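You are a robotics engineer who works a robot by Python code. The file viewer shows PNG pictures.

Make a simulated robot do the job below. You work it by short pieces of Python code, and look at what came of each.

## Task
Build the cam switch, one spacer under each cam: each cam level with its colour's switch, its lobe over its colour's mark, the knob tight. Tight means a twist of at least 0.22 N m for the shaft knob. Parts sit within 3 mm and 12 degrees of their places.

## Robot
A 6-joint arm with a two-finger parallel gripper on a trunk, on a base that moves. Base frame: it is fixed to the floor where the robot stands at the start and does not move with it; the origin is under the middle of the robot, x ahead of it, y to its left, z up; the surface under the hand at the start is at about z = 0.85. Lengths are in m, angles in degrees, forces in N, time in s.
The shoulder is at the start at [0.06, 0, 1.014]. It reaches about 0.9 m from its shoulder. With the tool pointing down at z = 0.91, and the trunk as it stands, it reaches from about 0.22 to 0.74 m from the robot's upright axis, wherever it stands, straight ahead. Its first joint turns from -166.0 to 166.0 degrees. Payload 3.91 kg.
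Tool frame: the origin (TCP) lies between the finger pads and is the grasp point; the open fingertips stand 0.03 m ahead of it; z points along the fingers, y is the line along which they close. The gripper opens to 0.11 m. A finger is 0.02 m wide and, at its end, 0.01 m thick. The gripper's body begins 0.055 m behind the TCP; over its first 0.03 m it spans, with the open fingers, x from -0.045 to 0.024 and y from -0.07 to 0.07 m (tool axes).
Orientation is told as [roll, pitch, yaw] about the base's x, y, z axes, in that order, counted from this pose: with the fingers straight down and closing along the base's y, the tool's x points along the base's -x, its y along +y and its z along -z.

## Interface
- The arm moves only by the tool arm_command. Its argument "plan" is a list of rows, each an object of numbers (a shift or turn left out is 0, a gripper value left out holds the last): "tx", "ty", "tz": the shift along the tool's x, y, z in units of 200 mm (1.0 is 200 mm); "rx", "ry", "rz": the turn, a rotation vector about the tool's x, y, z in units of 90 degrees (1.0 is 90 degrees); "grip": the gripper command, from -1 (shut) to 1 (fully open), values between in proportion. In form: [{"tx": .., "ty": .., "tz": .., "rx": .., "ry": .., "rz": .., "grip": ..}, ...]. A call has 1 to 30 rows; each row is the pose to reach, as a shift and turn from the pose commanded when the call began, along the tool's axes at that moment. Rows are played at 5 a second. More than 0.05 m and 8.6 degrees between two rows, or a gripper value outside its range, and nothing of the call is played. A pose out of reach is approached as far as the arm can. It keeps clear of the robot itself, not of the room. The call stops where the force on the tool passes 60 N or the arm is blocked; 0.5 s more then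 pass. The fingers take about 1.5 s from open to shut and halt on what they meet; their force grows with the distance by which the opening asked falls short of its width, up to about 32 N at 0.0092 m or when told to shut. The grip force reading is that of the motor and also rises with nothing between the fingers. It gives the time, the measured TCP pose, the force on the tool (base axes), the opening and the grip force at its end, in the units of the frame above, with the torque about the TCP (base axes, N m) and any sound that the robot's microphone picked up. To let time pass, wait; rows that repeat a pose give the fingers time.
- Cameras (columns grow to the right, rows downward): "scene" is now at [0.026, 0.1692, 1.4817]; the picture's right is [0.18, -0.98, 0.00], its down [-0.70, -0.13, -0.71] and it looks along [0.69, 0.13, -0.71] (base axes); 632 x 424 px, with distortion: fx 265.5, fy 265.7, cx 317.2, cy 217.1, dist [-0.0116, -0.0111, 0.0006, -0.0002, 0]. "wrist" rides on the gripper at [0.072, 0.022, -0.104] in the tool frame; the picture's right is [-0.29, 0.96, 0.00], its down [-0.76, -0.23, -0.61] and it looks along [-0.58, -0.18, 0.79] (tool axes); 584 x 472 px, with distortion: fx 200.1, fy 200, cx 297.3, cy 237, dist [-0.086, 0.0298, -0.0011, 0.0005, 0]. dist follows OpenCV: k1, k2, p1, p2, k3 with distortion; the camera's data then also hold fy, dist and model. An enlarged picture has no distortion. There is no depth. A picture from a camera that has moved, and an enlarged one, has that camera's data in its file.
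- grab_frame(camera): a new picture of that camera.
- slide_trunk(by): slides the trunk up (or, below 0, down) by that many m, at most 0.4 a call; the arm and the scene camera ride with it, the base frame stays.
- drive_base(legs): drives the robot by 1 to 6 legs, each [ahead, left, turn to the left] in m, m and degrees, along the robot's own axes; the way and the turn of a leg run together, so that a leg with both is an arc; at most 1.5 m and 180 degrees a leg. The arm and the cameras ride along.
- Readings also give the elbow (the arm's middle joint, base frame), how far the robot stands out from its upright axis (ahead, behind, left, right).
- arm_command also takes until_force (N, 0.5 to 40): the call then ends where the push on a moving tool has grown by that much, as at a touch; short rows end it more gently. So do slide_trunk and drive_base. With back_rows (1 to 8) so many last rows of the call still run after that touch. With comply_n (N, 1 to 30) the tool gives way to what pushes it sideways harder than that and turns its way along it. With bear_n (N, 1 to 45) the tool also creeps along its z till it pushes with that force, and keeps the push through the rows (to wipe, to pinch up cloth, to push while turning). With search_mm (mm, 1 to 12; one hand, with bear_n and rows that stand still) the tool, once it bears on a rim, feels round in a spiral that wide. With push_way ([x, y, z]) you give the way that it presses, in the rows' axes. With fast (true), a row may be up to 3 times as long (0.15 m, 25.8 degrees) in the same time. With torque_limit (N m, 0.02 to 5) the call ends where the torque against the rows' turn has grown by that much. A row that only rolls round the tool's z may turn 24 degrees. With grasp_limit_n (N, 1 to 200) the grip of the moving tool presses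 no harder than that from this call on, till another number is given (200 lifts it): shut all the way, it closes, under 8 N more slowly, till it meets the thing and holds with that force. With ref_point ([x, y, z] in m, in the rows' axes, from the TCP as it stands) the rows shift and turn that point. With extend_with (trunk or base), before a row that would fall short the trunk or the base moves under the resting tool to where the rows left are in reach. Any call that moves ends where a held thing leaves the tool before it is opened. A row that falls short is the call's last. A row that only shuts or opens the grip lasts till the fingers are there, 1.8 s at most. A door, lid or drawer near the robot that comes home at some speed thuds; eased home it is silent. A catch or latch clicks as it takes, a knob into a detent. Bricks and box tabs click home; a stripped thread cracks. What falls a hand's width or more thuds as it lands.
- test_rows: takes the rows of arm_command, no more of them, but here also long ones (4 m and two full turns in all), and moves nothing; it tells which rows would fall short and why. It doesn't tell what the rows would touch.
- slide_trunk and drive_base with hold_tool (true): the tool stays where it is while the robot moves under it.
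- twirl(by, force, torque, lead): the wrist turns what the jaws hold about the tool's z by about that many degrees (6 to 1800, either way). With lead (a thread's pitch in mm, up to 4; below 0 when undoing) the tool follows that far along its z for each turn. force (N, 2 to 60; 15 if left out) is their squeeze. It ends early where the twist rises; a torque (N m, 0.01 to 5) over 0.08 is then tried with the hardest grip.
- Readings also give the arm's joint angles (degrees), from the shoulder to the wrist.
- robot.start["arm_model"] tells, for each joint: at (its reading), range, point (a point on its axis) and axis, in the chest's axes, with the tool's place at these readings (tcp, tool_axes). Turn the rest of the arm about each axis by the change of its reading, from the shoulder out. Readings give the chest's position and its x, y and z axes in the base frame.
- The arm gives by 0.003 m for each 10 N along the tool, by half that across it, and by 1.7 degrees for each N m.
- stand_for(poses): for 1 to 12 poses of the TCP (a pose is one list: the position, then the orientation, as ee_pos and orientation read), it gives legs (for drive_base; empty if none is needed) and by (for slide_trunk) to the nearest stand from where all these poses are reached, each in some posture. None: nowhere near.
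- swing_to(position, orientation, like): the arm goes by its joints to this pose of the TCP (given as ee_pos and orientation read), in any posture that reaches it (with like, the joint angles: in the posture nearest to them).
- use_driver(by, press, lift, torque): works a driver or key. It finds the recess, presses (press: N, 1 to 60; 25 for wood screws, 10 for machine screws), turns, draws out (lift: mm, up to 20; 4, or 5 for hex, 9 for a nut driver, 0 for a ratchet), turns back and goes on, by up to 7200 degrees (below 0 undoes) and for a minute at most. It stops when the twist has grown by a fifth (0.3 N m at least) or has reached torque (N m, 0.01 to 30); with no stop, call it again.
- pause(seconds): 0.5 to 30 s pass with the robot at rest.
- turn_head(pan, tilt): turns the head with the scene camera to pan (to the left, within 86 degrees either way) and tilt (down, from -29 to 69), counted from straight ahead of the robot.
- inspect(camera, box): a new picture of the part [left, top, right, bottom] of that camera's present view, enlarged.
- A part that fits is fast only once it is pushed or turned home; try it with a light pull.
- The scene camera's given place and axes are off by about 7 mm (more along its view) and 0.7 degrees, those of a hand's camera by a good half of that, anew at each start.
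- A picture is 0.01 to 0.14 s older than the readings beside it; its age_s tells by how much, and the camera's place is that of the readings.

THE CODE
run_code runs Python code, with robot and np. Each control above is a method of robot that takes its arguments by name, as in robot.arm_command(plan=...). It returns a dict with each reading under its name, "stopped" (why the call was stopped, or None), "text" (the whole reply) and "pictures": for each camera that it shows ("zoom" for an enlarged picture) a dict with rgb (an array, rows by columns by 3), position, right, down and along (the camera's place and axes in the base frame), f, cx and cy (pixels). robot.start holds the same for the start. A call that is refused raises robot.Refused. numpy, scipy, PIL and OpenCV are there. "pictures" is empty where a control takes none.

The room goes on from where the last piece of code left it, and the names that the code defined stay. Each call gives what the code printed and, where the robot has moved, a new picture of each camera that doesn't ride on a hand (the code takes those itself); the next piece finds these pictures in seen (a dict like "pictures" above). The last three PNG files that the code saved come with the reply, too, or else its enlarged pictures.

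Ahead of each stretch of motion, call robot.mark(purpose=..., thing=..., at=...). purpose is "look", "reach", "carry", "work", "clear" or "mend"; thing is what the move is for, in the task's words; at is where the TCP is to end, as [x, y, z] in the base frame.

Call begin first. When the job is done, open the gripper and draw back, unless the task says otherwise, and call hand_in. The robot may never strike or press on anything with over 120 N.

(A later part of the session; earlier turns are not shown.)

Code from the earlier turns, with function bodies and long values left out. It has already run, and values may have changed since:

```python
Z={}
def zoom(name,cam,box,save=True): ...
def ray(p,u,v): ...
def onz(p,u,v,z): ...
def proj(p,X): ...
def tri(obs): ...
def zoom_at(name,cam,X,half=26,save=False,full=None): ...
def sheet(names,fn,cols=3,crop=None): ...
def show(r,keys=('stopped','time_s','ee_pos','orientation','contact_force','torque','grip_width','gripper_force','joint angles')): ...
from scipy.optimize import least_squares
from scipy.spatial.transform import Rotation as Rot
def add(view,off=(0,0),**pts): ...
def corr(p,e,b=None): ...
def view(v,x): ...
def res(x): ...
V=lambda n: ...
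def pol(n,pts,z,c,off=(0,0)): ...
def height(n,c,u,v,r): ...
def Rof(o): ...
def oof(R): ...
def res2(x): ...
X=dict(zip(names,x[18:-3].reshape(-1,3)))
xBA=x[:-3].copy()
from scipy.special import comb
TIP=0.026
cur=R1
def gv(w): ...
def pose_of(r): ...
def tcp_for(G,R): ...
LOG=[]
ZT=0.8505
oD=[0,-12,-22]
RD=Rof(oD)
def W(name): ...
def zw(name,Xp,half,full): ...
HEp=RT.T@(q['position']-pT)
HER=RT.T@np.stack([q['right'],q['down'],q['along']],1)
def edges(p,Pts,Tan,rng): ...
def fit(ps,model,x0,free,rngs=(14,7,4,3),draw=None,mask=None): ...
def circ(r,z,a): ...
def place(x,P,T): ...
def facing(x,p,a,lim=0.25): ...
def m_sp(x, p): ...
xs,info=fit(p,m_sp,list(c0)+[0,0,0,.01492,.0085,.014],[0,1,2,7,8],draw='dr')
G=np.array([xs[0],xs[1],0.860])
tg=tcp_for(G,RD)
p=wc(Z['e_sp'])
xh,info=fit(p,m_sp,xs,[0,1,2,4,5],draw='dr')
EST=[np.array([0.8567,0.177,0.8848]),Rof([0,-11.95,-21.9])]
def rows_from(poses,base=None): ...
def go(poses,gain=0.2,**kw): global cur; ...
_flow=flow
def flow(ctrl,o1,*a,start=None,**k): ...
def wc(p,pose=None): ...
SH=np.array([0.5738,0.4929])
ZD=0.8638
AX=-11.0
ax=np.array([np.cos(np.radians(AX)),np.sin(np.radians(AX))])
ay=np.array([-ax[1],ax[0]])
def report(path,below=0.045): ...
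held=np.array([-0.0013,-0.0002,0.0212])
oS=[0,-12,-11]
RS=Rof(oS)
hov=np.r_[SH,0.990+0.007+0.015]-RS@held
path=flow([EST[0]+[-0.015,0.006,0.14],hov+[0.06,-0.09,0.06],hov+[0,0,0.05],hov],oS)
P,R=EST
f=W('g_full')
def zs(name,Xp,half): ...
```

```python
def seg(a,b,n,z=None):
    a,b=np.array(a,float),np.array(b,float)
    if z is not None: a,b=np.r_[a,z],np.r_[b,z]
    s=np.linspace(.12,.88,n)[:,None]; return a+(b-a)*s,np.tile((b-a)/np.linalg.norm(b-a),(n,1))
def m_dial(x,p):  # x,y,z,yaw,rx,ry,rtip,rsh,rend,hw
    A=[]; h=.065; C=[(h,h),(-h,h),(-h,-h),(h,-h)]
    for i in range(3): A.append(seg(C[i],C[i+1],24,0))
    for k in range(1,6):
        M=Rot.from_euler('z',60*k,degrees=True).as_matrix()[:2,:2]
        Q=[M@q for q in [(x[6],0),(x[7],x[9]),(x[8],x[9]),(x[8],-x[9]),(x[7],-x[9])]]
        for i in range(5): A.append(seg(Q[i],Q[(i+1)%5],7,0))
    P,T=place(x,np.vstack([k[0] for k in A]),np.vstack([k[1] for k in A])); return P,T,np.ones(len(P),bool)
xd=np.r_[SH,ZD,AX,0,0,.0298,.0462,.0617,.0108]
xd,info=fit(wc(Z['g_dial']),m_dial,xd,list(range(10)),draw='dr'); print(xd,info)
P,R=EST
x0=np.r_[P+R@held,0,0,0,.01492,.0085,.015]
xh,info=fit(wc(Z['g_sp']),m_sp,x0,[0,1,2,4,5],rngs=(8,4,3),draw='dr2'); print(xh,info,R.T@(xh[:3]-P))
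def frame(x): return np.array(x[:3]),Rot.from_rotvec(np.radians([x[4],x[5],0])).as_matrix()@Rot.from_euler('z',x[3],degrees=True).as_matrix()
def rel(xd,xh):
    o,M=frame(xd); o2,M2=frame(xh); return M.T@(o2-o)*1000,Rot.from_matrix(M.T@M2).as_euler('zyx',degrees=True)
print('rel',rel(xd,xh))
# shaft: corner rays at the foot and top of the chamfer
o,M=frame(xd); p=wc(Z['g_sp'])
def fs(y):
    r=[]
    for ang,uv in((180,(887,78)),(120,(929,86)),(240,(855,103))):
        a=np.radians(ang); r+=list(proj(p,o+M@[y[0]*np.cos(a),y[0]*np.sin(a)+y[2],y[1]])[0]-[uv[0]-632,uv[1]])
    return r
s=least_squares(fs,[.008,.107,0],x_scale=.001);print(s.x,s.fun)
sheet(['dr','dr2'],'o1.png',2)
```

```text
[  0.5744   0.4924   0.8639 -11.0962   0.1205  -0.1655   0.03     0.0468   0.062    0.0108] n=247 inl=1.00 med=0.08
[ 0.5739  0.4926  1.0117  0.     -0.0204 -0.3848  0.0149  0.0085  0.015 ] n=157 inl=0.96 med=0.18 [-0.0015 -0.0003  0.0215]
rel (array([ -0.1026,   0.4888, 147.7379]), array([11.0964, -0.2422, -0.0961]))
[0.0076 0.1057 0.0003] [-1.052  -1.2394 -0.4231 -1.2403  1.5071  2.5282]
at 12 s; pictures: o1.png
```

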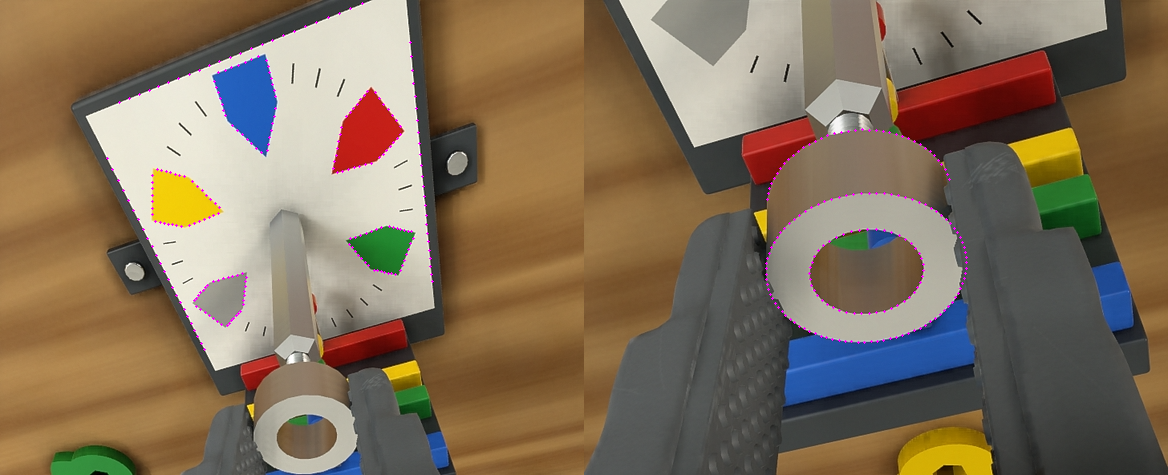

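```python
XD=xd.copy(); AX=-11.05
def line(p1,R=None,step=0.005,p0=None,g=None):
    p0=EST[0] if p0 is None else p0; R=EST[1] if R is None else R
    n=max(1,int(np.ceil(np.linalg.norm(p1-p0)/step))); return [(p0+(p1-p0)*(i+1)/n,R,g) for i in range(n)]
p1=EST[0]+np.r_[0.0002*ax-0.0002*ay,-0.005]; p2=p1.copy(); p2[2]=EST[0][2]-(1.0117-0.9165)
robot.mark(purpose='carry',thing='spacer for the red cam',at=list(p2))
go(line(p1,step=.006)+line(p2,p0=p1),until_force=8)
P,R=EST
f=W('h_full'); zw('h_sp',P+R@[0,0,0],90,f); zs('h_s',np.r_[SH,0.92],45)
sheet(['h_sp','h_s'],'o1.png',2)
```

```text
aim [0.5684 0.4938 0.9372] [ -0.1 -12.  -11. ] 20 rows; off mm [ 1.  -0.6 -1.5]
{'stopped': None, 'time_s': 16.5, 'ee_pos': [0.5694, 0.4932, 0.9357], 'orientation': [-0.3, -12.0, -10.8], 'contact_force': [0.8, 0.3, 0.2], 'torque': [-0.01, 0.01, -0.01], 'grip_width': 0.0271, 'gripper_force': 18.8, 'joint angles': [-22.6, 15.8, 0.0, 113.3, -7.4, 40.1, 27.9]}
at 16 s; pictures: scene, o1.png
```

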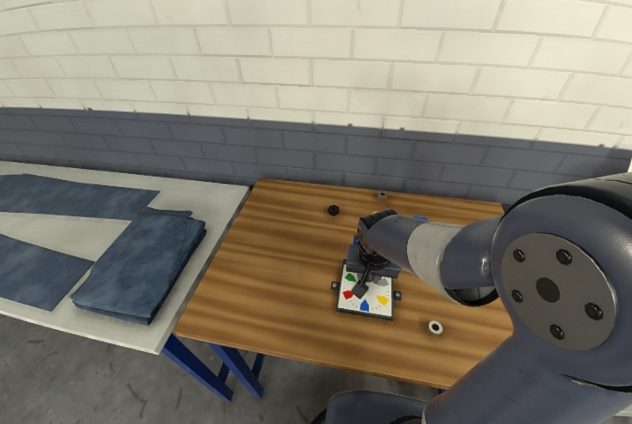

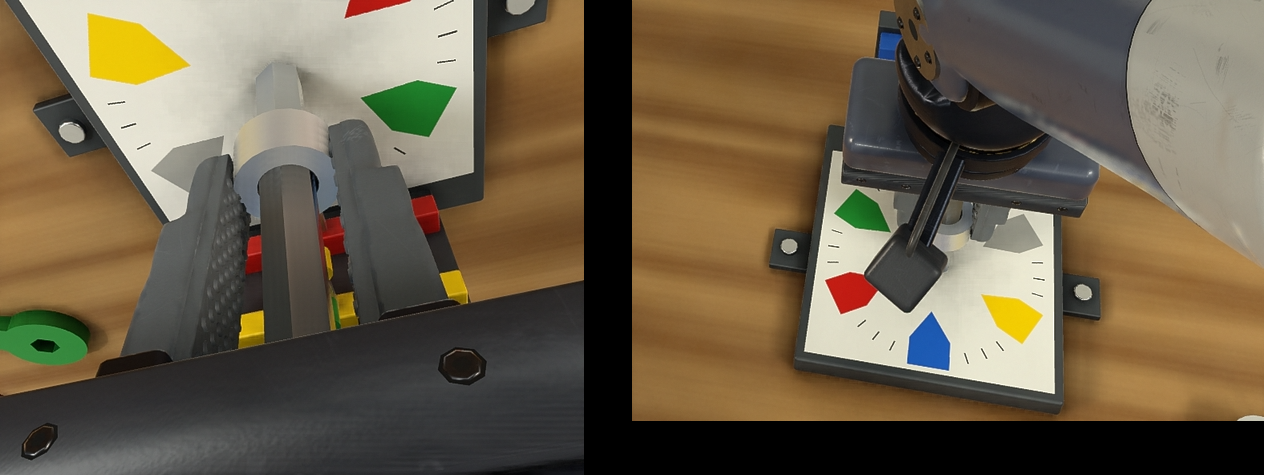

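```python
def arc(p1,o1,up=0.0,down=0.0,h0=0.06,h1=0.06,g0=None,g1=None,step=0.046,dang=8.3,mid=None,o0=None,gr=(0.1,0.7)):
    p0=EST[0].copy(); o0=oof(EST[1]) if o0 is None else np.array(o0,float); p1=np.array(p1,float); ez=np.array([0,0,1.])
    a=p0+up*ez; b=p1+down*ez
    C=np.array([a,a+h0*ez]+([] if mid is None else [np.array(m) for m in mid])+[b+h1*ez,b]); n=len(C)-1; s=np.linspace(0,1,801)
    B=sum(comb(n,i)*(s**i*(1-s)**(n-i))[:,None]*C[i] for i in range(n+1))
    Lb=np.r_[0,np.cumsum(np.linalg.norm(np.diff(B,axis=0),axis=1))]; lb=Lb/Lb[-1]
    P=np.vstack([np.linspace(p0,a,200,endpoint=False),B,np.linspace(b,p1,201)[1:]]); l=np.r_[np.zeros(200),lb,np.ones(200)]
    sm=lambda a,b:(lambda u:u*u*(3-2*u))(np.clip((l-a)/(b-a),0,1))
    O=o0+sm(0,1)[:,None]*(np.array(o1,float)-o0)
    RR=Rot.from_euler('xyz',O,degrees=True); da=np.degrees((RR[:-1].inv()*RR[1:]).magnitude())
    T=np.r_[0,np.cumsum(((np.linalg.norm(np.diff(P,axis=0),axis=1)/step)**4+(da/dang)**4)**.25)]
    N=int(np.ceil(T[-1]+1.7)); v=np.ones(N); v[0]=.45; v[-1]=.25; v[-2]=.65
    out=[]
    for t in np.cumsum(v)/v.sum()*T[-1]:
        i=min(np.searchsorted(T,t-1e-12),len(T)-1)
        out.append((P[i],Rof(O[i]),None if g1 is None else float(g0+(g1-g0)*sm(*gr)[i])))
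    out[-1]=(p1,Rof(o1),g1); return out
oR=[0,0,-108.5]; RR_=Rof(oR)
pre=np.r_[X['red'][:2],ZT+0.03+0.035]
path=arc(pre,oR,up=0.085,down=0.01,h0=0.06,h1=0.10,g0=gv(.044),g1=gv(.068))
report(path,0.03); print(robot.test_rows(plan=rows_from(path))['text'])
robot.mark(purpose='clear',thing='spacer for the red cam',at=list(EST[0]))
go([(EST[0],EST[1],gv(.044))]); print(cur['text'][-200:])
f=W('i_full'); zw('i_sp',np.r_[SH,ZD+.02],70,f)
robot.mark(purpose='reach',thing='red cam',at=list(pre-[0,0,.033]))
go(path)
f=W('j_full'); zw('j_cam',X['red'],55,f); zs('j_s',np.r_[SH,0.91],45)
sheet(['i_sp','j_full','j_cam','j_s'],'o1.png',2)
```

```text
n 0.001 t -0.000 z 0.928 yaw -11 -0.2
  n 0.001 t -0.000 z 0.971 yaw -11 -0.2
  n 0.008 t -0.012 z 1.009 yaw -12 -0.2
  n 0.028 t -0.046 z 1.017 yaw -17 -0.19
  n 0.044 t -0.074 z 1.017 yaw -25 -0.14
  n 0.058 t -0.097 z 1.014 yaw -32 -0.09
  n 0.070 t -0.118 z 1.011 yaw -40 -0.02
  n 0.080 t -0.137 z 1.008 yaw -48 0.04
  n 0.091 t -0.155 z 1.003 yaw -55 0.09
  n 0.101 t -0.173 z 0.998 yaw -63 0.14
  n 0.111 t -0.190 z 0.992 yaw -71 0.19
  n 0.122 t -0.208 z 0.985 yaw -79 0.22
  n 0.133 t -0.226 z 0.977 yaw -86 0.24
  n 0.146 t -0.246 z 0.966 yaw -94 0.24
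  n 0.159 t -0.268 z 0.950 yaw -101 0.24
  n 0.174 t -0.292 z 0.923 yaw -107 0.24
  n 0.179 t -0.299 z 0.896 yaw -108 0.24
  n 0.179 t -0.299 z 0.886 yaw -108 0.24
every row is in reach
aim [0.5686 0.4937 0.9369] [ -0.1 -12.  -10.9] 1 rows; off mm [ 0.7 -0.4 -0.9]
{'stopped': None, 'time_s': 17.1, 'ee_pos': [0.5693, 0.4933, 0.936], 'orientation': [-0.4, -12.0, -10.8], 'contact_force': [-0.3, 0.3, -0.4], 'torque': [-0.03, 0.0, 0.0], 'grip_width': 0.044, 'gripper_force': 0.3, 'joint angles': [-22.6, 15.8, 0.0, 113.3, -7.5, 40.1, 28.0]}
stands out: [0.423, 0.296, 0.296, 0.296]
chest position: [0.1627, 0.4487, 1.014]
chest axes: [[0.9824, -0.1865, -0.0003], [0.1865, 0.9824, -0.0007], [0.0004, 0.0006, 1.0]]
head pan, tilt: [10.5, 45.1]
aim [0.6921 0.1653 0.9155] [   0.     0.  -108.5] 18 rows; off mm [ 0.6 -0.6  1.5]
{'stopped': None, 'time_s': 21.8, 'ee_pos': [0.6927, 0.1647, 0.917], 'orientation': [-0.2, 0.0, -108.5], 'contact_force': [0.8, -0.4, -0.2], 'torque': [0.02, -0.01, -0.03], 'grip_width': 0.0673, 'gripper_force': 0.1, 'joint angles': [19.4, 47.2, 0.0, 66.2, 0.0, 66.7, 78.4]}
at 22 s; pictures: scene, o1.png
```

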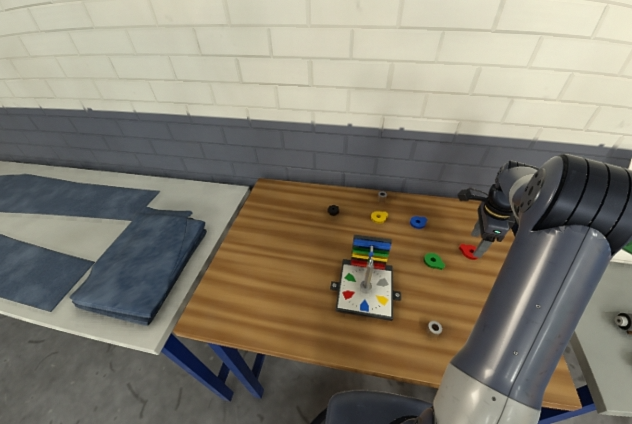

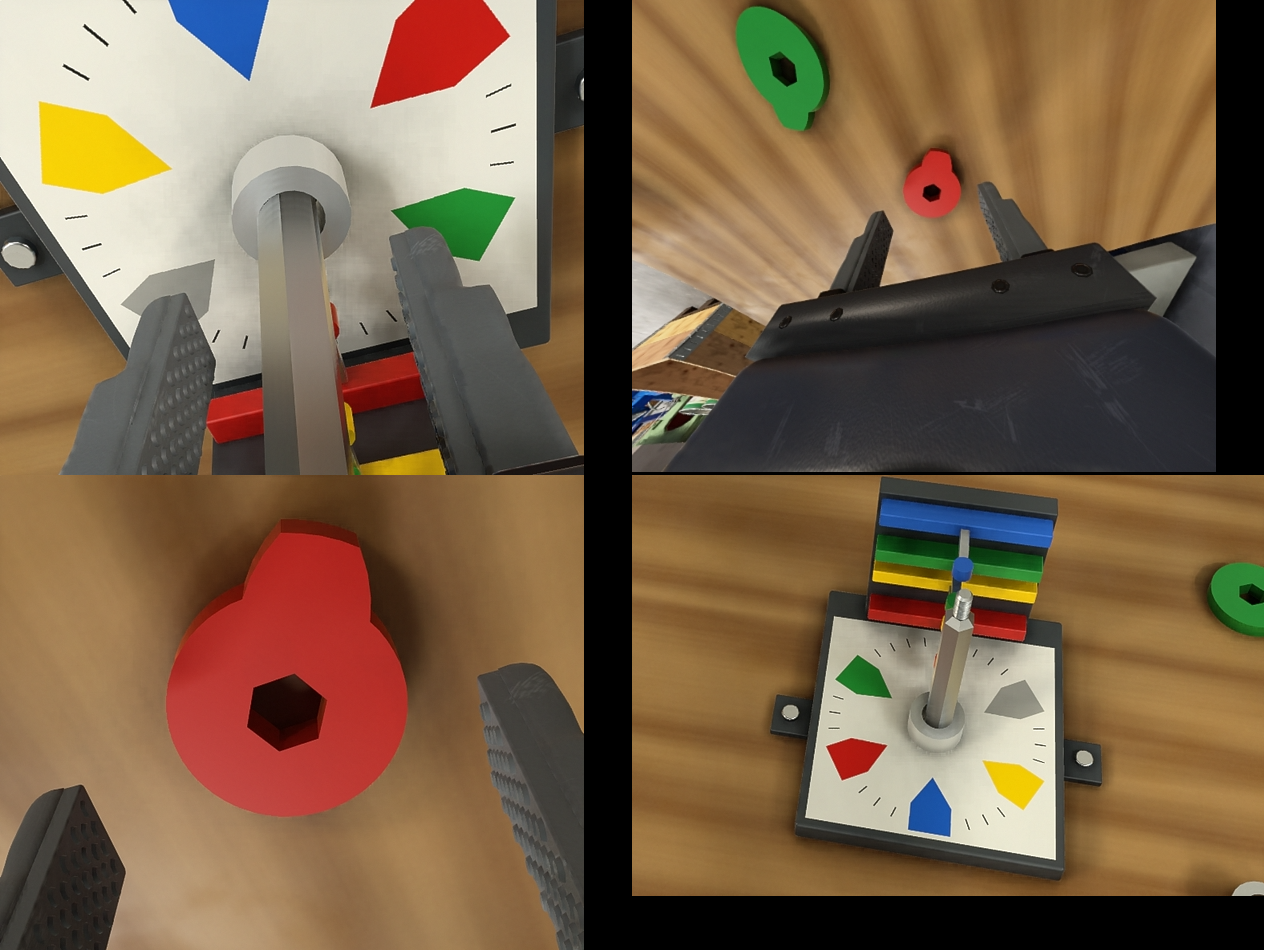

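```python
def cam_outline():
    a=np.radians(np.r_[np.linspace(35,325,80),np.linspace(-28,-14,8),np.linspace(-10,10,8),np.linspace(14,28,8)])
    rf=lambda a:np.interp(np.abs((np.degrees(a)+180)%360-180),[0,12,30.5,180],[.034,.034,.024,.024])
    pt=lambda a:np.stack([rf(a)*np.cos(a),rf(a)*np.sin(a),0*a],1)
    P=pt(a);T=pt(a+1e-4)-P;return P,T/np.linalg.norm(T,axis=1)[:,None]
CP,CT=cam_outline()
def m_cam(x,p,both=False):  # x,y,ztop,yaw,rx,ry,Rhex,h
    H=[seg(x[6]*np.array([np.cos(k*np.pi/3),np.sin(k*np.pi/3)]),x[6]*np.array([np.cos((k+1)*np.pi/3),np.sin((k+1)*np.pi/3)]),8,0) for k in range(6)]
    P,T=place(x,np.vstack([CP,CP-[0,0,x[7]]]+[h[0] for h in H]),np.vstack([CT,CT]+[h[1] for h in H]))
    n=len(CP); N=np.stack([T[:n,1],-T[:n,0]],1); fc=((np.array(p['position'])[:2]-P[:n,:2])*N).sum(1)>0
    return P,T,np.r_[~fc,fc,np.ones(48,bool)]
p=wc(Z['j_cam']); c0=onz(p,287,712-475,0.8595)
xc,info=fit(p,m_cam,np.r_[c0,44.5,0,0,.0085,.009],[0,1,2,3,6,7],draw='dr'); print(xc,info)
xd,info=fit(wc(Z['i_sp'],(np.array([0.5686,0.4937,0.9369]),Rof([-.1,-12,-10.9]))),m_dial,XD,list(range(6)));print(xd,info)
xs,info=fit(wc(Z['i_sp'],(np.array([0.5686,0.4937,0.9369]),Rof([-.1,-12,-10.9]))),m_sp,np.r_[xd[:3]+[0,0,.015],0,0,0,.01492,.0085,.015],[0,1,2],rngs=(7,4,3),draw='dr2');print(rel(xd,xs),info)
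sheet(['dr','dr2'],'o1.png',2)
```

```text
[ 0.6919  0.1652  0.8584 44.9145  0.      0.      0.0085  0.0001] n=149 inl=0.99 med=0.10
[  0.5734   0.4926   0.8636 -11.0634   0.1605  -0.2336   0.03     0.0468   0.062    0.0108] n=166 inl=0.98 med=0.12
(array([-0.1365,  0.8451, 14.6378]), array([11.0638,  0.1984, -0.2023])) n=140 inl=0.95 med=0.22
at 22 s; pictures: o1.png
```

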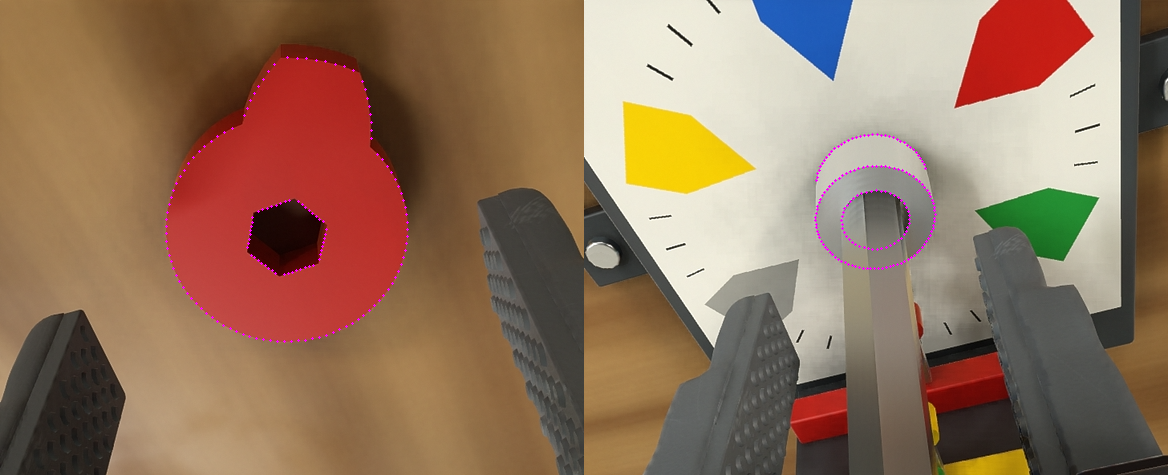

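```python
def grab(tg,o,force=20):
    R=Rof(o); go(flow([tg],o,step=0.02)+[(tg,R,None),(tg,R,-1.0)],grasp_limit_n=force)
tg=np.r_[xc[:2],xc[2]+0.0223]
robot.mark(purpose='reach',thing='red cam',at=list(tg))
grab(tg,oR)
P,R=EST
f=W('e_full'); zw('e_c',P+R@[0.003,0,TIP],58,f)
xc[7]=0
xh,info=fit(wc(Z['e_c']),m_cam,xc,[0,1,2,3,4,5],draw='dr'); print(xh,info,R.T@(xh[:3]-P))
sheet(['e_full','dr'],'o1.png',2)
```

```text
aim [0.6919 0.1652 0.8807] [   0.     0.  -108.5] 6 rows; off mm [ 0.2  0.3 -0.3]
{'stopped': None, 'time_s': 24.1, 'ee_pos': [0.6921, 0.1655, 0.8804], 'orientation': [-0.2, 0.1, -108.5], 'contact_force': [0.0, 0.5, -1.0], 'torque': [-0.05, 0.01, 0.0], 'grip_width': 0.0471, 'gripper_force': 18.4, 'joint angles': [19.3, 50.1, 0.0, 67.8, 0.1, 62.2, 78.4]}
[ 0.6911  0.1638  0.8592 45.0048 -0.24    0.0492  0.0085  0.    ] n=148 inl=0.93 med=0.08 [-0.0017 -0.0003  0.0214]
at 24 s; pictures: scene, o1.png
```

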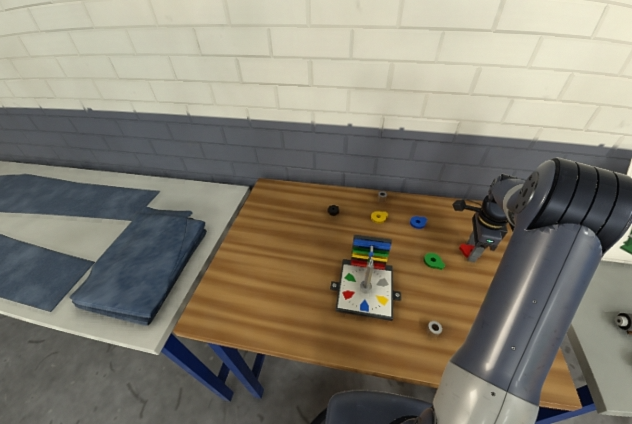

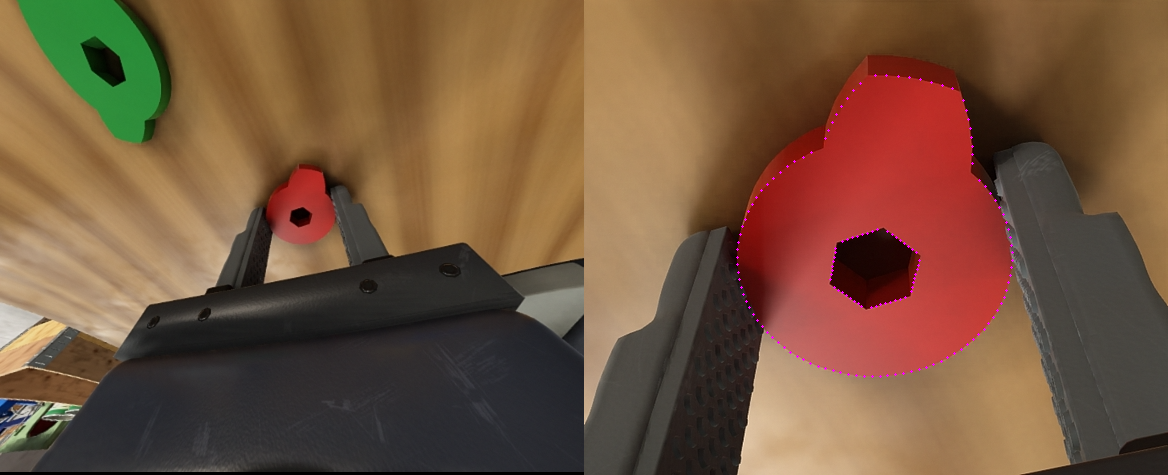

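```python
SH=np.array([0.5739,0.4926])
def hover_for(xh,lobe,ztop,o=None):
    P,R=EST; held=R.T@(xh[:3]-P); o0=oof(R)
    if o is None: o=[0,0,o0[2]+((lobe-xh[3]+180)%360-180)]
    return held,o,np.r_[SH,ztop]-Rof(o)@held
held,oS,hov=hover_for(xh,AX+120,1.005)
path=arc(hov,oS,up=0.015,down=0.005,h0=0.14,h1=0.06); report(path,0.031)
robot.mark(purpose='carry',thing='red cam',at=list(hov))
go(path)
def check(kind,yaw,h=0.0,half=60):
    P,R=EST
    f=W('g_full'); zw('g_p',P+R@(held+[0.002,0,0.004]),half,f); zw('g_dial',np.r_[SH,ZD+.01],95,f)
    xd,i1=fit(wc(Z['g_dial']),m_dial,XD,list(range(6)),rngs=(8,4,3),draw='dr')
    if kind=='cam': xh,i2=fit(wc(Z['g_p']),m_cam,np.r_[P+R@held,yaw,0,0,.0085,0],list(range(6)),rngs=(8,4,3),draw='dr2')
    else: xh,i2=fit(wc(Z['g_p']),m_sp,np.r_[P+R@held,0,0,0,.01492,.0085,h],[0,1,2,4,5],rngs=(8,4,3),draw='dr2')
    print('dial',xd[:6],i1); print('part',xh[:6],i2,'held',R.T@(xh[:3]-P)); print('rel',rel(xd,xh))
    sheet(['dr','dr2'],'o1.png',2); return xd,xh
xd,xh=check('cam',AX+120)
```

```text
n 0.178 t -0.299 z 0.870 yaw -108 None
  n 0.171 t -0.286 z 0.913 yaw -106 None
  n 0.156 t -0.262 z 0.944 yaw -101 None
  n 0.140 t -0.234 z 0.967 yaw -94 None
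  n 0.123 t -0.207 z 0.983 yaw -86 None
  n 0.107 t -0.180 z 0.996 yaw -79 None
  n 0.091 t -0.153 z 1.006 yaw -72 None
  n 0.074 t -0.124 z 1.015 yaw -64 None
  n 0.055 t -0.093 z 1.021 yaw -57 None
  n 0.034 t -0.058 z 1.024 yaw -50 None
  n 0.012 t -0.021 z 1.021 yaw -46 None
  n -0.001 t 0.000 z 1.007 yaw -45 None
  n -0.001 t 0.001 z 0.995 yaw -45 None
aim [0.5729 0.494  1.0264] [  0.    0.  -44.6] 13 rows; off mm [-2.1  1.9 -0. ]
{'stopped': None, 'time_s': 27.7, 'ee_pos': [0.5708, 0.4959, 1.0264], 'orientation': [-0.1, -0.2, -44.7], 'contact_force': [-1.0, -0.4, -0.7], 'torque': [0.01, -0.04, -0.01], 'grip_width': 0.0471, 'gripper_force': 18.5, 'joint angles': [-20.0, 12.3, 0.0, 97.9, 0.0, 69.6, 53.9]}
dial [  0.5747   0.4917   0.8635 -11.0166  -0.083   -0.1635] n=205 inl=1.00 med=0.08
part [  0.5735   0.4929   1.0049 108.658   -0.117   -0.432 ] n=148 inl=0.90 med=0.14 held [-0.0017 -0.0003  0.0215]
rel (array([ -0.9757,   0.8269, 141.4182]), array([119.6745,  -0.27  ,   0.0179]))
at 28 s; pictures: scene, o1.png
```

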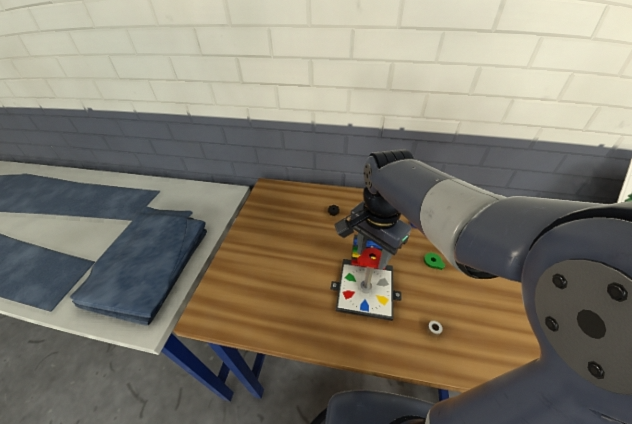

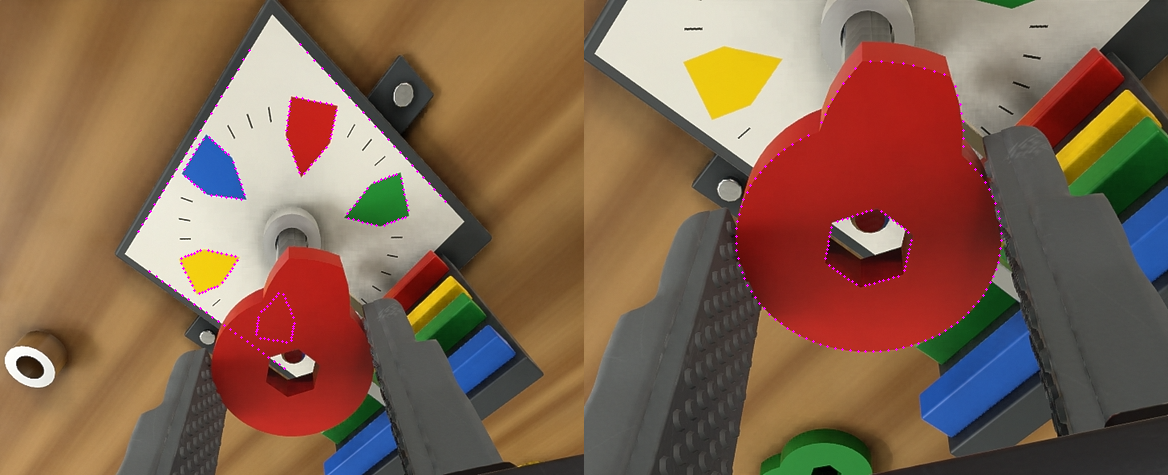

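```python
def descend(xd,xh,ztop_end,lobe=None,uf=8,k=0.9,**kw):
    d,e=rel(xd,xh); R=EST[1]
    if lobe is not None: R=Rot.from_euler('z',(lobe-e[0]+180)%360-180,degrees=True).as_matrix()@R
    p1=EST[0]+np.r_[-k*(d[0]*ax+(d[1]-0.15)*ay)/1000,-0.004]; p2=p1.copy(); p2[2]=EST[0][2]-(d[2]/1000-ztop_end)
    return p1,p2,R
p1,p2,R=descend(xd,xh,0.053,120)
robot.mark(purpose='carry',thing='red cam',at=list(p2))
go(line(p1,R,step=.006)+line(p2,R,p0=p1),until_force=8)
xd,xh=check('cam',AX+120)
```

```text
aim [0.5732 0.4936 0.938 ] [ -0.   -0.  -44.3] 18 rows; off mm [-0.1 -0.6  0.4]
{'stopped': None, 'time_s': 31.7, 'ee_pos': [0.5731, 0.493, 0.9384], 'orientation': [0.0, 0.1, -44.2], 'contact_force': [-3.9, 1.4, 0.8], 'torque': [0.05, 0.11, -0.04], 'grip_width': 0.0471, 'gripper_force': 18.1, 'joint angles': [-19.6, 20.9, 0.0, 105.1, 0.1, 54.1, 53.0]}
dial [  0.5739   0.4921   0.8636 -11.1165  -0.1386  -0.4458] n=194 inl=0.97 med=0.10
part [  0.5743   0.4919   0.9163 109.0624  -0.3046  -0.5066] n=117 inl=0.86 med=0.22 held [-0.0019 -0.0004  0.0218]
rel (array([ 0.7937, -0.2087, 52.7065]), array([120.1794,  -0.0917,  -0.1511]))
at 32 s; pictures: scene, o1.png
```

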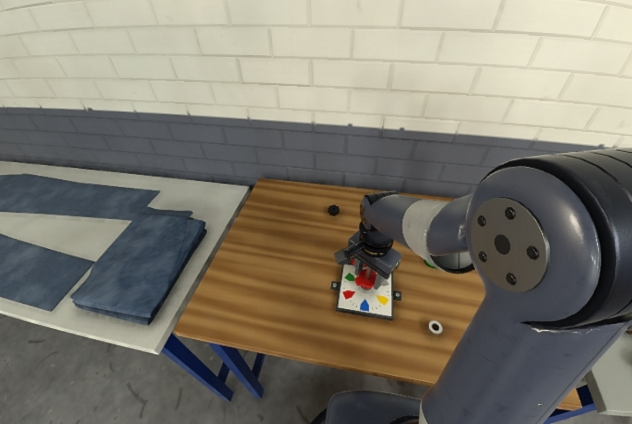

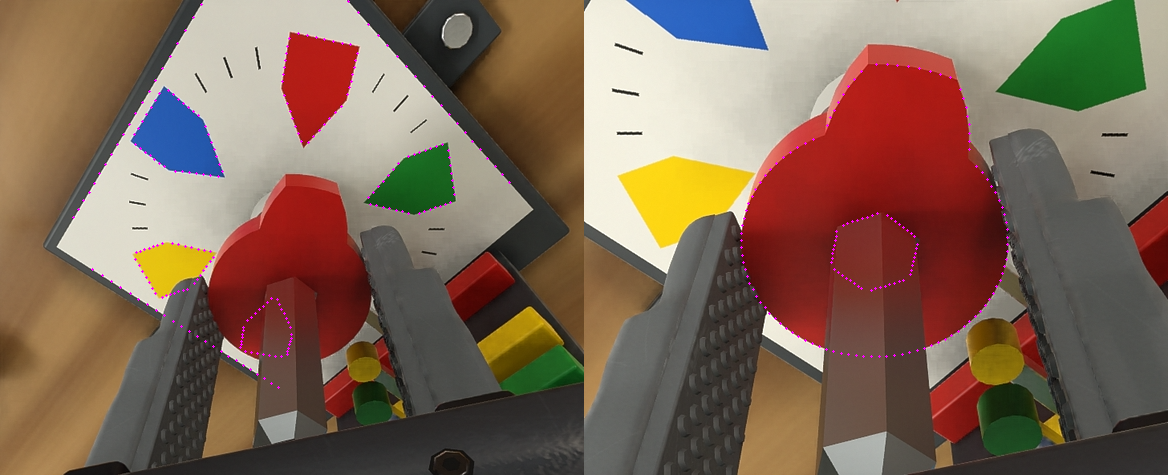

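```python
robot.mark(purpose='clear',thing='red cam',at=list(EST[0]))
go([(EST[0],EST[1],gv(.058))])
def seated(kind,z,yaw=0,h=0,tag='dr'):
    f=W('i_full'); zw('i_p',np.r_[SH,ZD+z],55,f); zw('i_d',np.r_[SH,ZD+.01],105,f)
    xd,i1=fit(wc(Z['i_d']),m_dial,XD,list(range(6)),rngs=(8,4,3))
    if kind=='cam': xh,i2=fit(wc(Z['i_p']),m_cam,np.r_[xd[:3]+[0,0,z],AX+yaw,0,0,.0085,0],[0,1,2,3],rngs=(8,4,3),draw=tag)
    else: xh,i2=fit(wc(Z['i_p']),m_sp,np.r_[xd[:3]+[0,0,z],0,0,0,.01492,.0085,h],[0,1,2],rngs=(8,4,3),draw=tag)
    print('seated',rel(xd,xh),i1,i2)
seated('cam',0.024,120)
sheet(['i_d','dr'],'o1.png',2)
oC=[0,-15,-5]; RC=Rof(oC)
pre=tcp_for([0.9345,0.386,0.8765+0.02],RC)
path=arc(pre,oC,up=0.085,down=0.005,h0=0.08,h1=0.07,g0=gv(.058),g1=gv(.05))
report(path,0.03); print(robot.test_rows(plan=rows_from(path))['text'])
```

```text
aim [0.5732 0.4935 0.9381] [ -0.   -0.  -44.2] 1 rows; off mm [ 0.4 -0.5  0. ]
{'stopped': None, 'time_s': 33.2, 'ee_pos': [0.5736, 0.493, 0.9381], 'orientation': [-0.1, 0.2, -44.2], 'contact_force': [-0.5, 0.6, -0.4], 'torque': [0.0, 0.01, 0.05], 'grip_width': 0.058, 'gripper_force': 0.1, 'joint angles': [-19.7, 21.0, 0.0, 105.1, 0.1, 54.2, 53.1]}
seated (array([ 0.4151, -0.1465, 24.461 ]), array([120.1877,   0.5397,   0.03  ])) n=216 inl=0.96 med=0.09 n=117 inl=0.92 med=0.16
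  n -0.001 t 0.001 z 0.928 yaw -44 0.05
  n -0.001 t 0.001 z 0.971 yaw -44 0.05
  n 0.008 t -0.000 z 1.010 yaw -44 0.05
  n 0.049 t -0.005 z 1.021 yaw -42 0.05
  n 0.091 t -0.009 z 1.020 yaw -38 0.03
  n 0.132 t -0.013 z 1.014 yaw -33 0.0
  n 0.171 t -0.017 z 1.005 yaw -28 -0.03
  n 0.210 t -0.021 z 0.995 yaw -23 -0.06
  n 0.248 t -0.025 z 0.983 yaw -17 -0.08
  n 0.286 t -0.028 z 0.968 yaw -12 -0.09
  n 0.324 t -0.031 z 0.950 yaw -8 -0.09
  n 0.359 t -0.034 z 0.926 yaw -6 -0.09
  n 0.375 t -0.036 z 0.903 yaw -5 -0.09
  n 0.375 t -0.036 z 0.893 yaw -5 -0.09
every row is in reach
at 33 s; pictures: scene, o1.png
```

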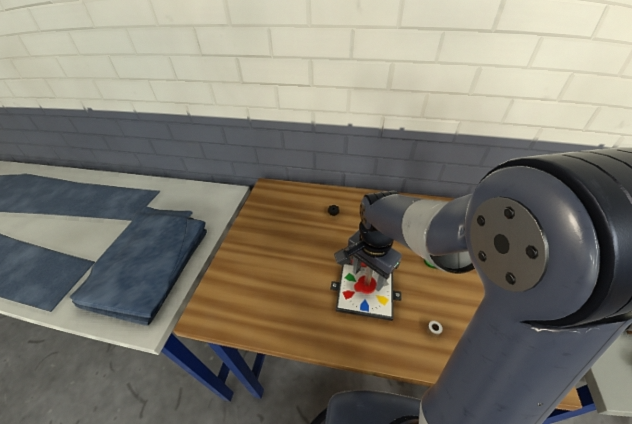

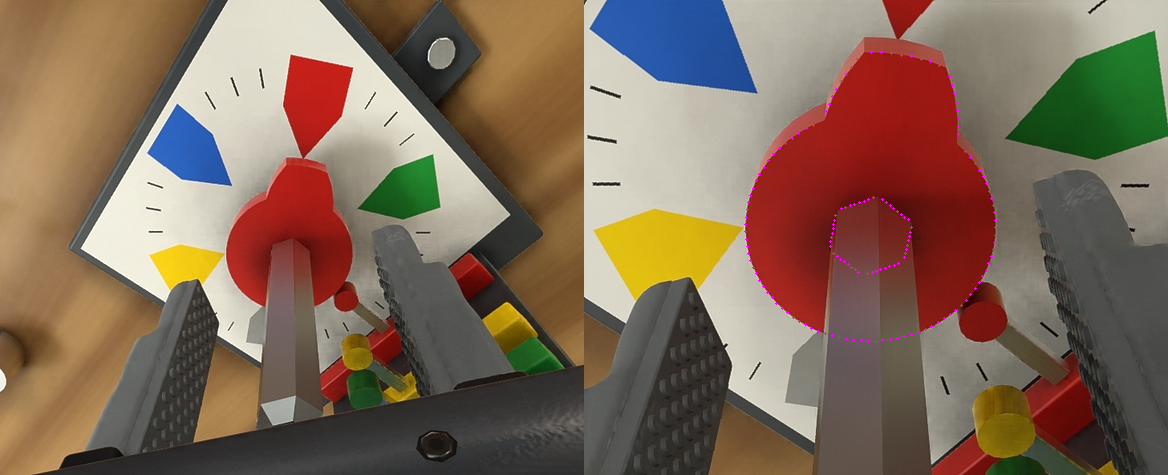

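```python
robot.mark(purpose='reach',thing='spacer for the yellow cam',at=list(pre-[0,0,.024]))
go(path)
def find_sp(c,h):
    f=W('d_full'); zw('d_sp',np.r_[c[:2],ZT+h*.7],45,f)
    xs,info=fit(wc(Z['d_sp']),m_sp,np.r_[c[:2],0.8497+h,0,0,0,.01492,.0085,h],[0,1],rngs=(18,10))
    xs,info=fit(wc(Z['d_sp']),m_sp,xs,[0,1,2,8],rngs=(8,4,3),draw='dr'); print(xs,info)
    sheet(['d_full','dr'],'o1.png',2); return xs
xs=find_sp([0.9345,0.386],0.027)
```

```text
aim [0.9278 0.3866 0.9216] [ -0. -15.  -5.] 14 rows; off mm [-0.2 -0.8 -1.1]
{'stopped': None, 'time_s': 37.0, 'ee_pos': [0.9276, 0.3858, 0.9205], 'orientation': [0.2, -14.9, -5.3], 'contact_force': [0.5, 0.4, -0.1], 'torque': [-0.02, 0.0, -0.03], 'grip_width': 0.0512, 'gripper_force': 0.1, 'joint angles': [-6.6, 66.6, 0.0, 29.6, -0.1, 68.7, 1.2]}
[0.9353 0.3858 0.8776 0.     0.     0.     0.0149 0.0085 0.0267] n=170 inl=0.99 med=0.19
at 37 s; pictures: scene, o1.png
```

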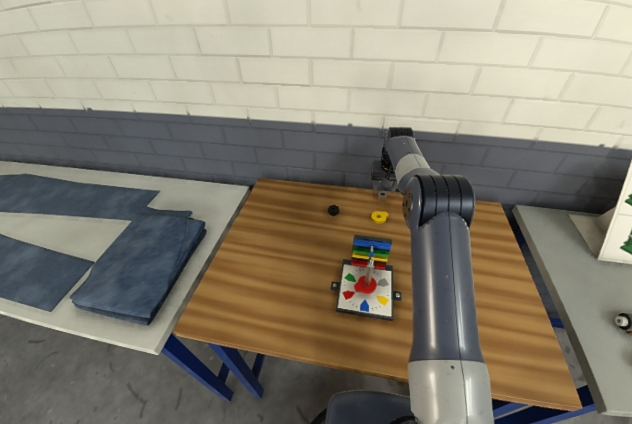

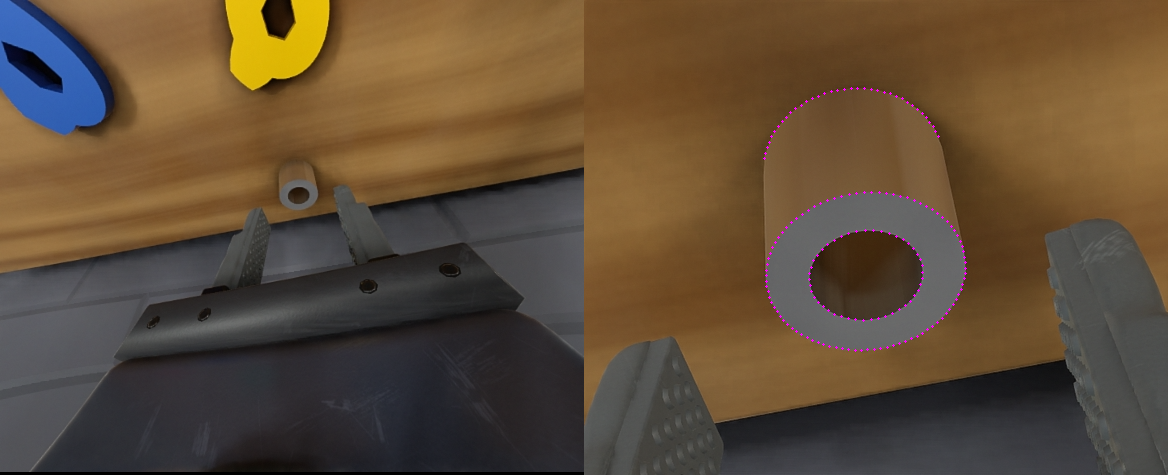

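```python
tg=tcp_for([xs[0],xs[1],xs[2]-0.0045],RC)
robot.mark(purpose='reach',thing='spacer for the yellow cam',at=list(tg))
grab(tg,oC,24)
def held_sp(xs):
    P,R=EST; f=W('e_full'); zw('e_sp',xs[:3]-[0,0,xs[8]/3],50,f)
    xh,info=fit(wc(Z['e_sp']),m_sp,xs,[0,1,2],rngs=(14,8)); xh,info=fit(wc(Z['e_sp']),m_sp,xh,[0,1,2,4,5],rngs=(5,3),draw='dr'); print(xh,info,R.T@(xh[:3]-P))
    sheet(['e_full','dr'],'o1.png',2); return xh
xh=held_sp(xs)
held,oS,hov=hover_for(xh,0,0.990+0.006+0.027,o=[0,-15,-5])
path=arc(hov,oS,up=0.01,down=0.005,h0=0.13,h1=0.07); report(path,0.05); print(robot.test_rows(plan=rows_from(path))['text'])
```

```text
aim [0.9286 0.3864 0.8982] [ -0. -15.  -5.] 5 rows; off mm [-1.1 -0.6  0.4]
{'stopped': None, 'time_s': 39.2, 'ee_pos': [0.9275, 0.3858, 0.8986], 'orientation': [0.2, -15.1, -4.9], 'contact_force': [-0.2, 0.7, -0.6], 'torque': [0.02, -0.01, -0.02], 'grip_width': 0.029, 'gripper_force': 20.8, 'joint angles': [-6.6, 67.9, 0.0, 31.0, -0.1, 66.0, 0.7]}
[0.9353 0.3854 0.8763 0.     0.0885 0.1267 0.0149 0.0085 0.0267] n=164 inl=0.96 med=0.18 [-0.001  -0.0002  0.0231]
  n 0.380 t -0.035 z 0.871 yaw -5 None
  n 0.361 t -0.033 z 0.911 yaw -5 None
  n 0.329 t -0.030 z 0.942 yaw -5 None
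  n 0.290 t -0.027 z 0.967 yaw -5 None
  n 0.250 t -0.023 z 0.986 yaw -5 None
  n 0.208 t -0.019 z 1.001 yaw -5 None
  n 0.164 t -0.014 z 1.014 yaw -5 None
  n 0.120 t -0.010 z 1.023 yaw -5 None
  n 0.075 t -0.006 z 1.027 yaw -5 None
  n 0.030 t -0.001 z 1.024 yaw -5 None
  n 0.007 t 0.001 z 1.008 yaw -5 None
  n 0.006 t 0.001 z 0.997 yaw -5 None
every row is in reach
at 39 s; pictures: scene, o1.png
```

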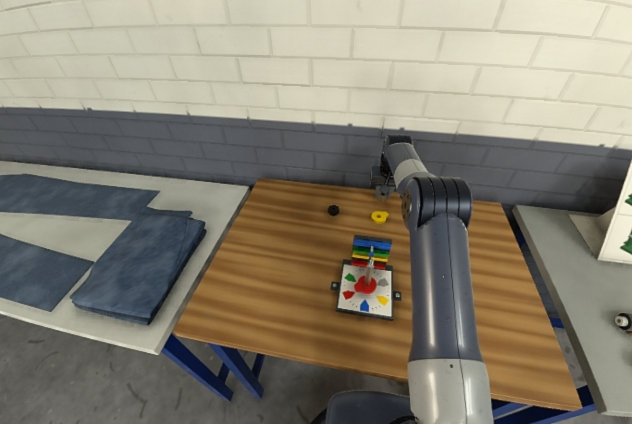

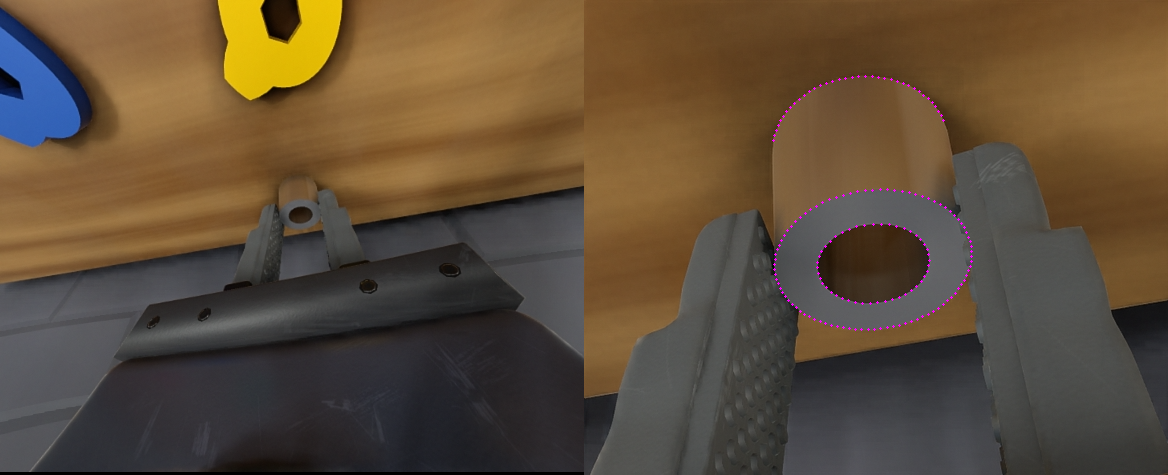

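```python
robot.mark(purpose='carry',thing='spacer for the yellow cam',at=list(hov))
go(path)
xd,xh=check('sp',0,0.027,50)
```

```text
aim [0.567  0.4934 1.045 ] [ -0. -15.  -5.] 12 rows; off mm [-1.   3.7  0.6]
{'stopped': None, 'time_s': 42.7, 'ee_pos': [0.566, 0.4971, 1.0456], 'orientation': [0.2, -15.0, -4.9], 'contact_force': [-0.3, 0.2, 0.0], 'torque': [0.01, 0.02, -0.01], 'grip_width': 0.029, 'gripper_force': 21.0, 'joint angles': [-22.7, 3.1, 0.0, 105.6, -5.1, 56.9, 19.1]}
dial [  0.5738   0.4904   0.8639 -11.1856   0.0219  -0.0875] n=247 inl=1.00 med=0.08
part [ 0.5739  0.4933  1.0229  0.      0.0253 -0.0907] n=166 inl=0.96 med=0.19 held [-0.0012 -0.0003  0.0233]
rel (array([ -0.2496,   2.9205, 158.9882]), array([11.1856, -0.0025,  0.004 ]))
at 43 s; pictures: scene, o1.png
```

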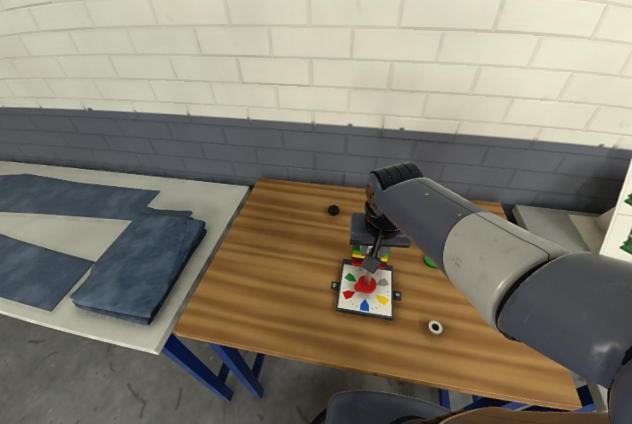

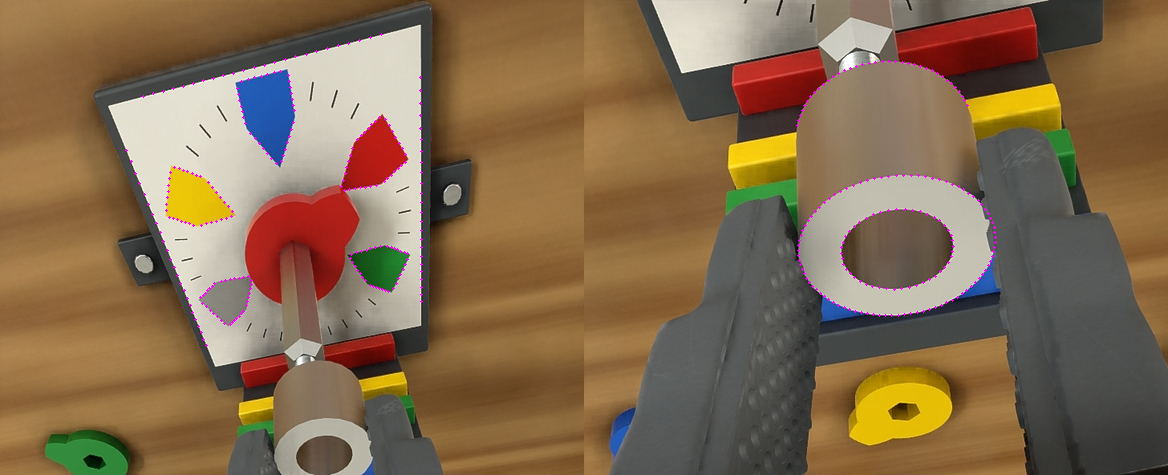

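```python
for r in LOG: print(r['robot x, y, heading'],r['chest position'],r['chest axes'][0],r['chest axes'][2])
p1,p2,R=descend(xd,xh,0.051,k=0.8)
p1b=p1-[0,0,0.010]
robot.mark(purpose='carry',thing='spacer for the yellow cam',at=list(p2))
go(line(p1,R,step=.006)+line(p1b,R,p0=p1),until_force=8)
xd,xh=check('sp',0,0.027,50)
```

```text
[0.1607, 0.4467, -10.8] [0.1645, 0.4481, 1.0147] [0.9824, -0.1865, -0.0013] [0.0013, -0.0001, 1.0]
[0.1606, 0.4467, -10.8] [0.1645, 0.4481, 1.0147] [0.9824, -0.1865, -0.0013] [0.0013, -0.0001, 1.0]
[0.1606, 0.4467, -10.7] [0.1626, 0.4487, 1.014] [0.9825, -0.1865, -0.0003] [0.0004, 0.0006, 1.0]
[0.1607, 0.4467, -10.7] [0.1628, 0.4488, 1.0139] [0.9825, -0.1865, -0.0004] [0.0005, 0.0006, 1.0]
[0.1607, 0.4467, -10.8] [0.1627, 0.4487, 1.014] [0.9824, -0.1865, -0.0003] [0.0004, 0.0006, 1.0]
[0.1606, 0.4467, -10.8] [0.1633, 0.4487, 1.0136] [0.9824, -0.1865, -0.0009] [0.0009, -0.0001, 1.0]
[0.1606, 0.4467, -10.8] [0.1634, 0.4486, 1.0136] [0.9824, -0.1865, -0.001] [0.001, -0.0002, 1.0]
[0.1606, 0.4467, -10.7] [0.1642, 0.449, 1.0141] [0.9825, -0.1865, -0.0004] [0.0005, 0.0006, 1.0]
[0.1606, 0.4467, -10.7] [0.1639, 0.4492, 1.0141] [0.9825, -0.1865, 0.0] [0.0002, 0.0008, 1.0]
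[0.1607, 0.4467, -10.8] [0.1643, 0.449, 1.0141] [0.9824, -0.1866, -0.0004] [0.0005, 0.0006, 1.0]
[0.1606, 0.4467, -10.8] [0.1636, 0.4487, 1.0142] [0.9824, -0.1865, -0.0013] [0.0014, 0.0004, 1.0]
[0.1606, 0.4467, -10.8] [0.1637, 0.4487, 1.0142] [0.9824, -0.1865, -0.0014] [0.0015, 0.0004, 1.0]
[0.1606, 0.4467, -10.7] [0.1636, 0.4499, 1.0131] [0.9825, -0.1865, -0.0002] [0.0003, 0.0006, 1.0]
aim [0.5665 0.492  1.0311] [  0. -15.  -5.] 4 rows; off mm [ 0.1 -0.5 -1.2]
{'stopped': None, 'time_s': 43.9, 'ee_pos': [0.5666, 0.4915, 1.0299], 'orientation': [0.2, -15.1, -4.9], 'contact_force': [-0.3, 0.2, -1.1], 'torque': [-0.02, 0.02, 0.0], 'grip_width': 0.029, 'gripper_force': 20.7, 'joint angles': [-22.0, 4.1, 0.0, 107.3, -5.0, 54.1, 18.5]}
dial [  0.5733   0.4924   0.8637 -11.1468   0.0409  -0.0893] n=247 inl=1.00 med=0.09
part [ 0.5737  0.491   1.0087  0.      0.0848 -0.0973] n=167 inl=0.93 med=0.19 held [-0.0012 -0.0003  0.0233]
rel (array([  0.9158,  -1.1139, 145.0013]), array([11.1468,  0.0007,  0.0446]))
at 44 s; pictures: scene, o1.png
```

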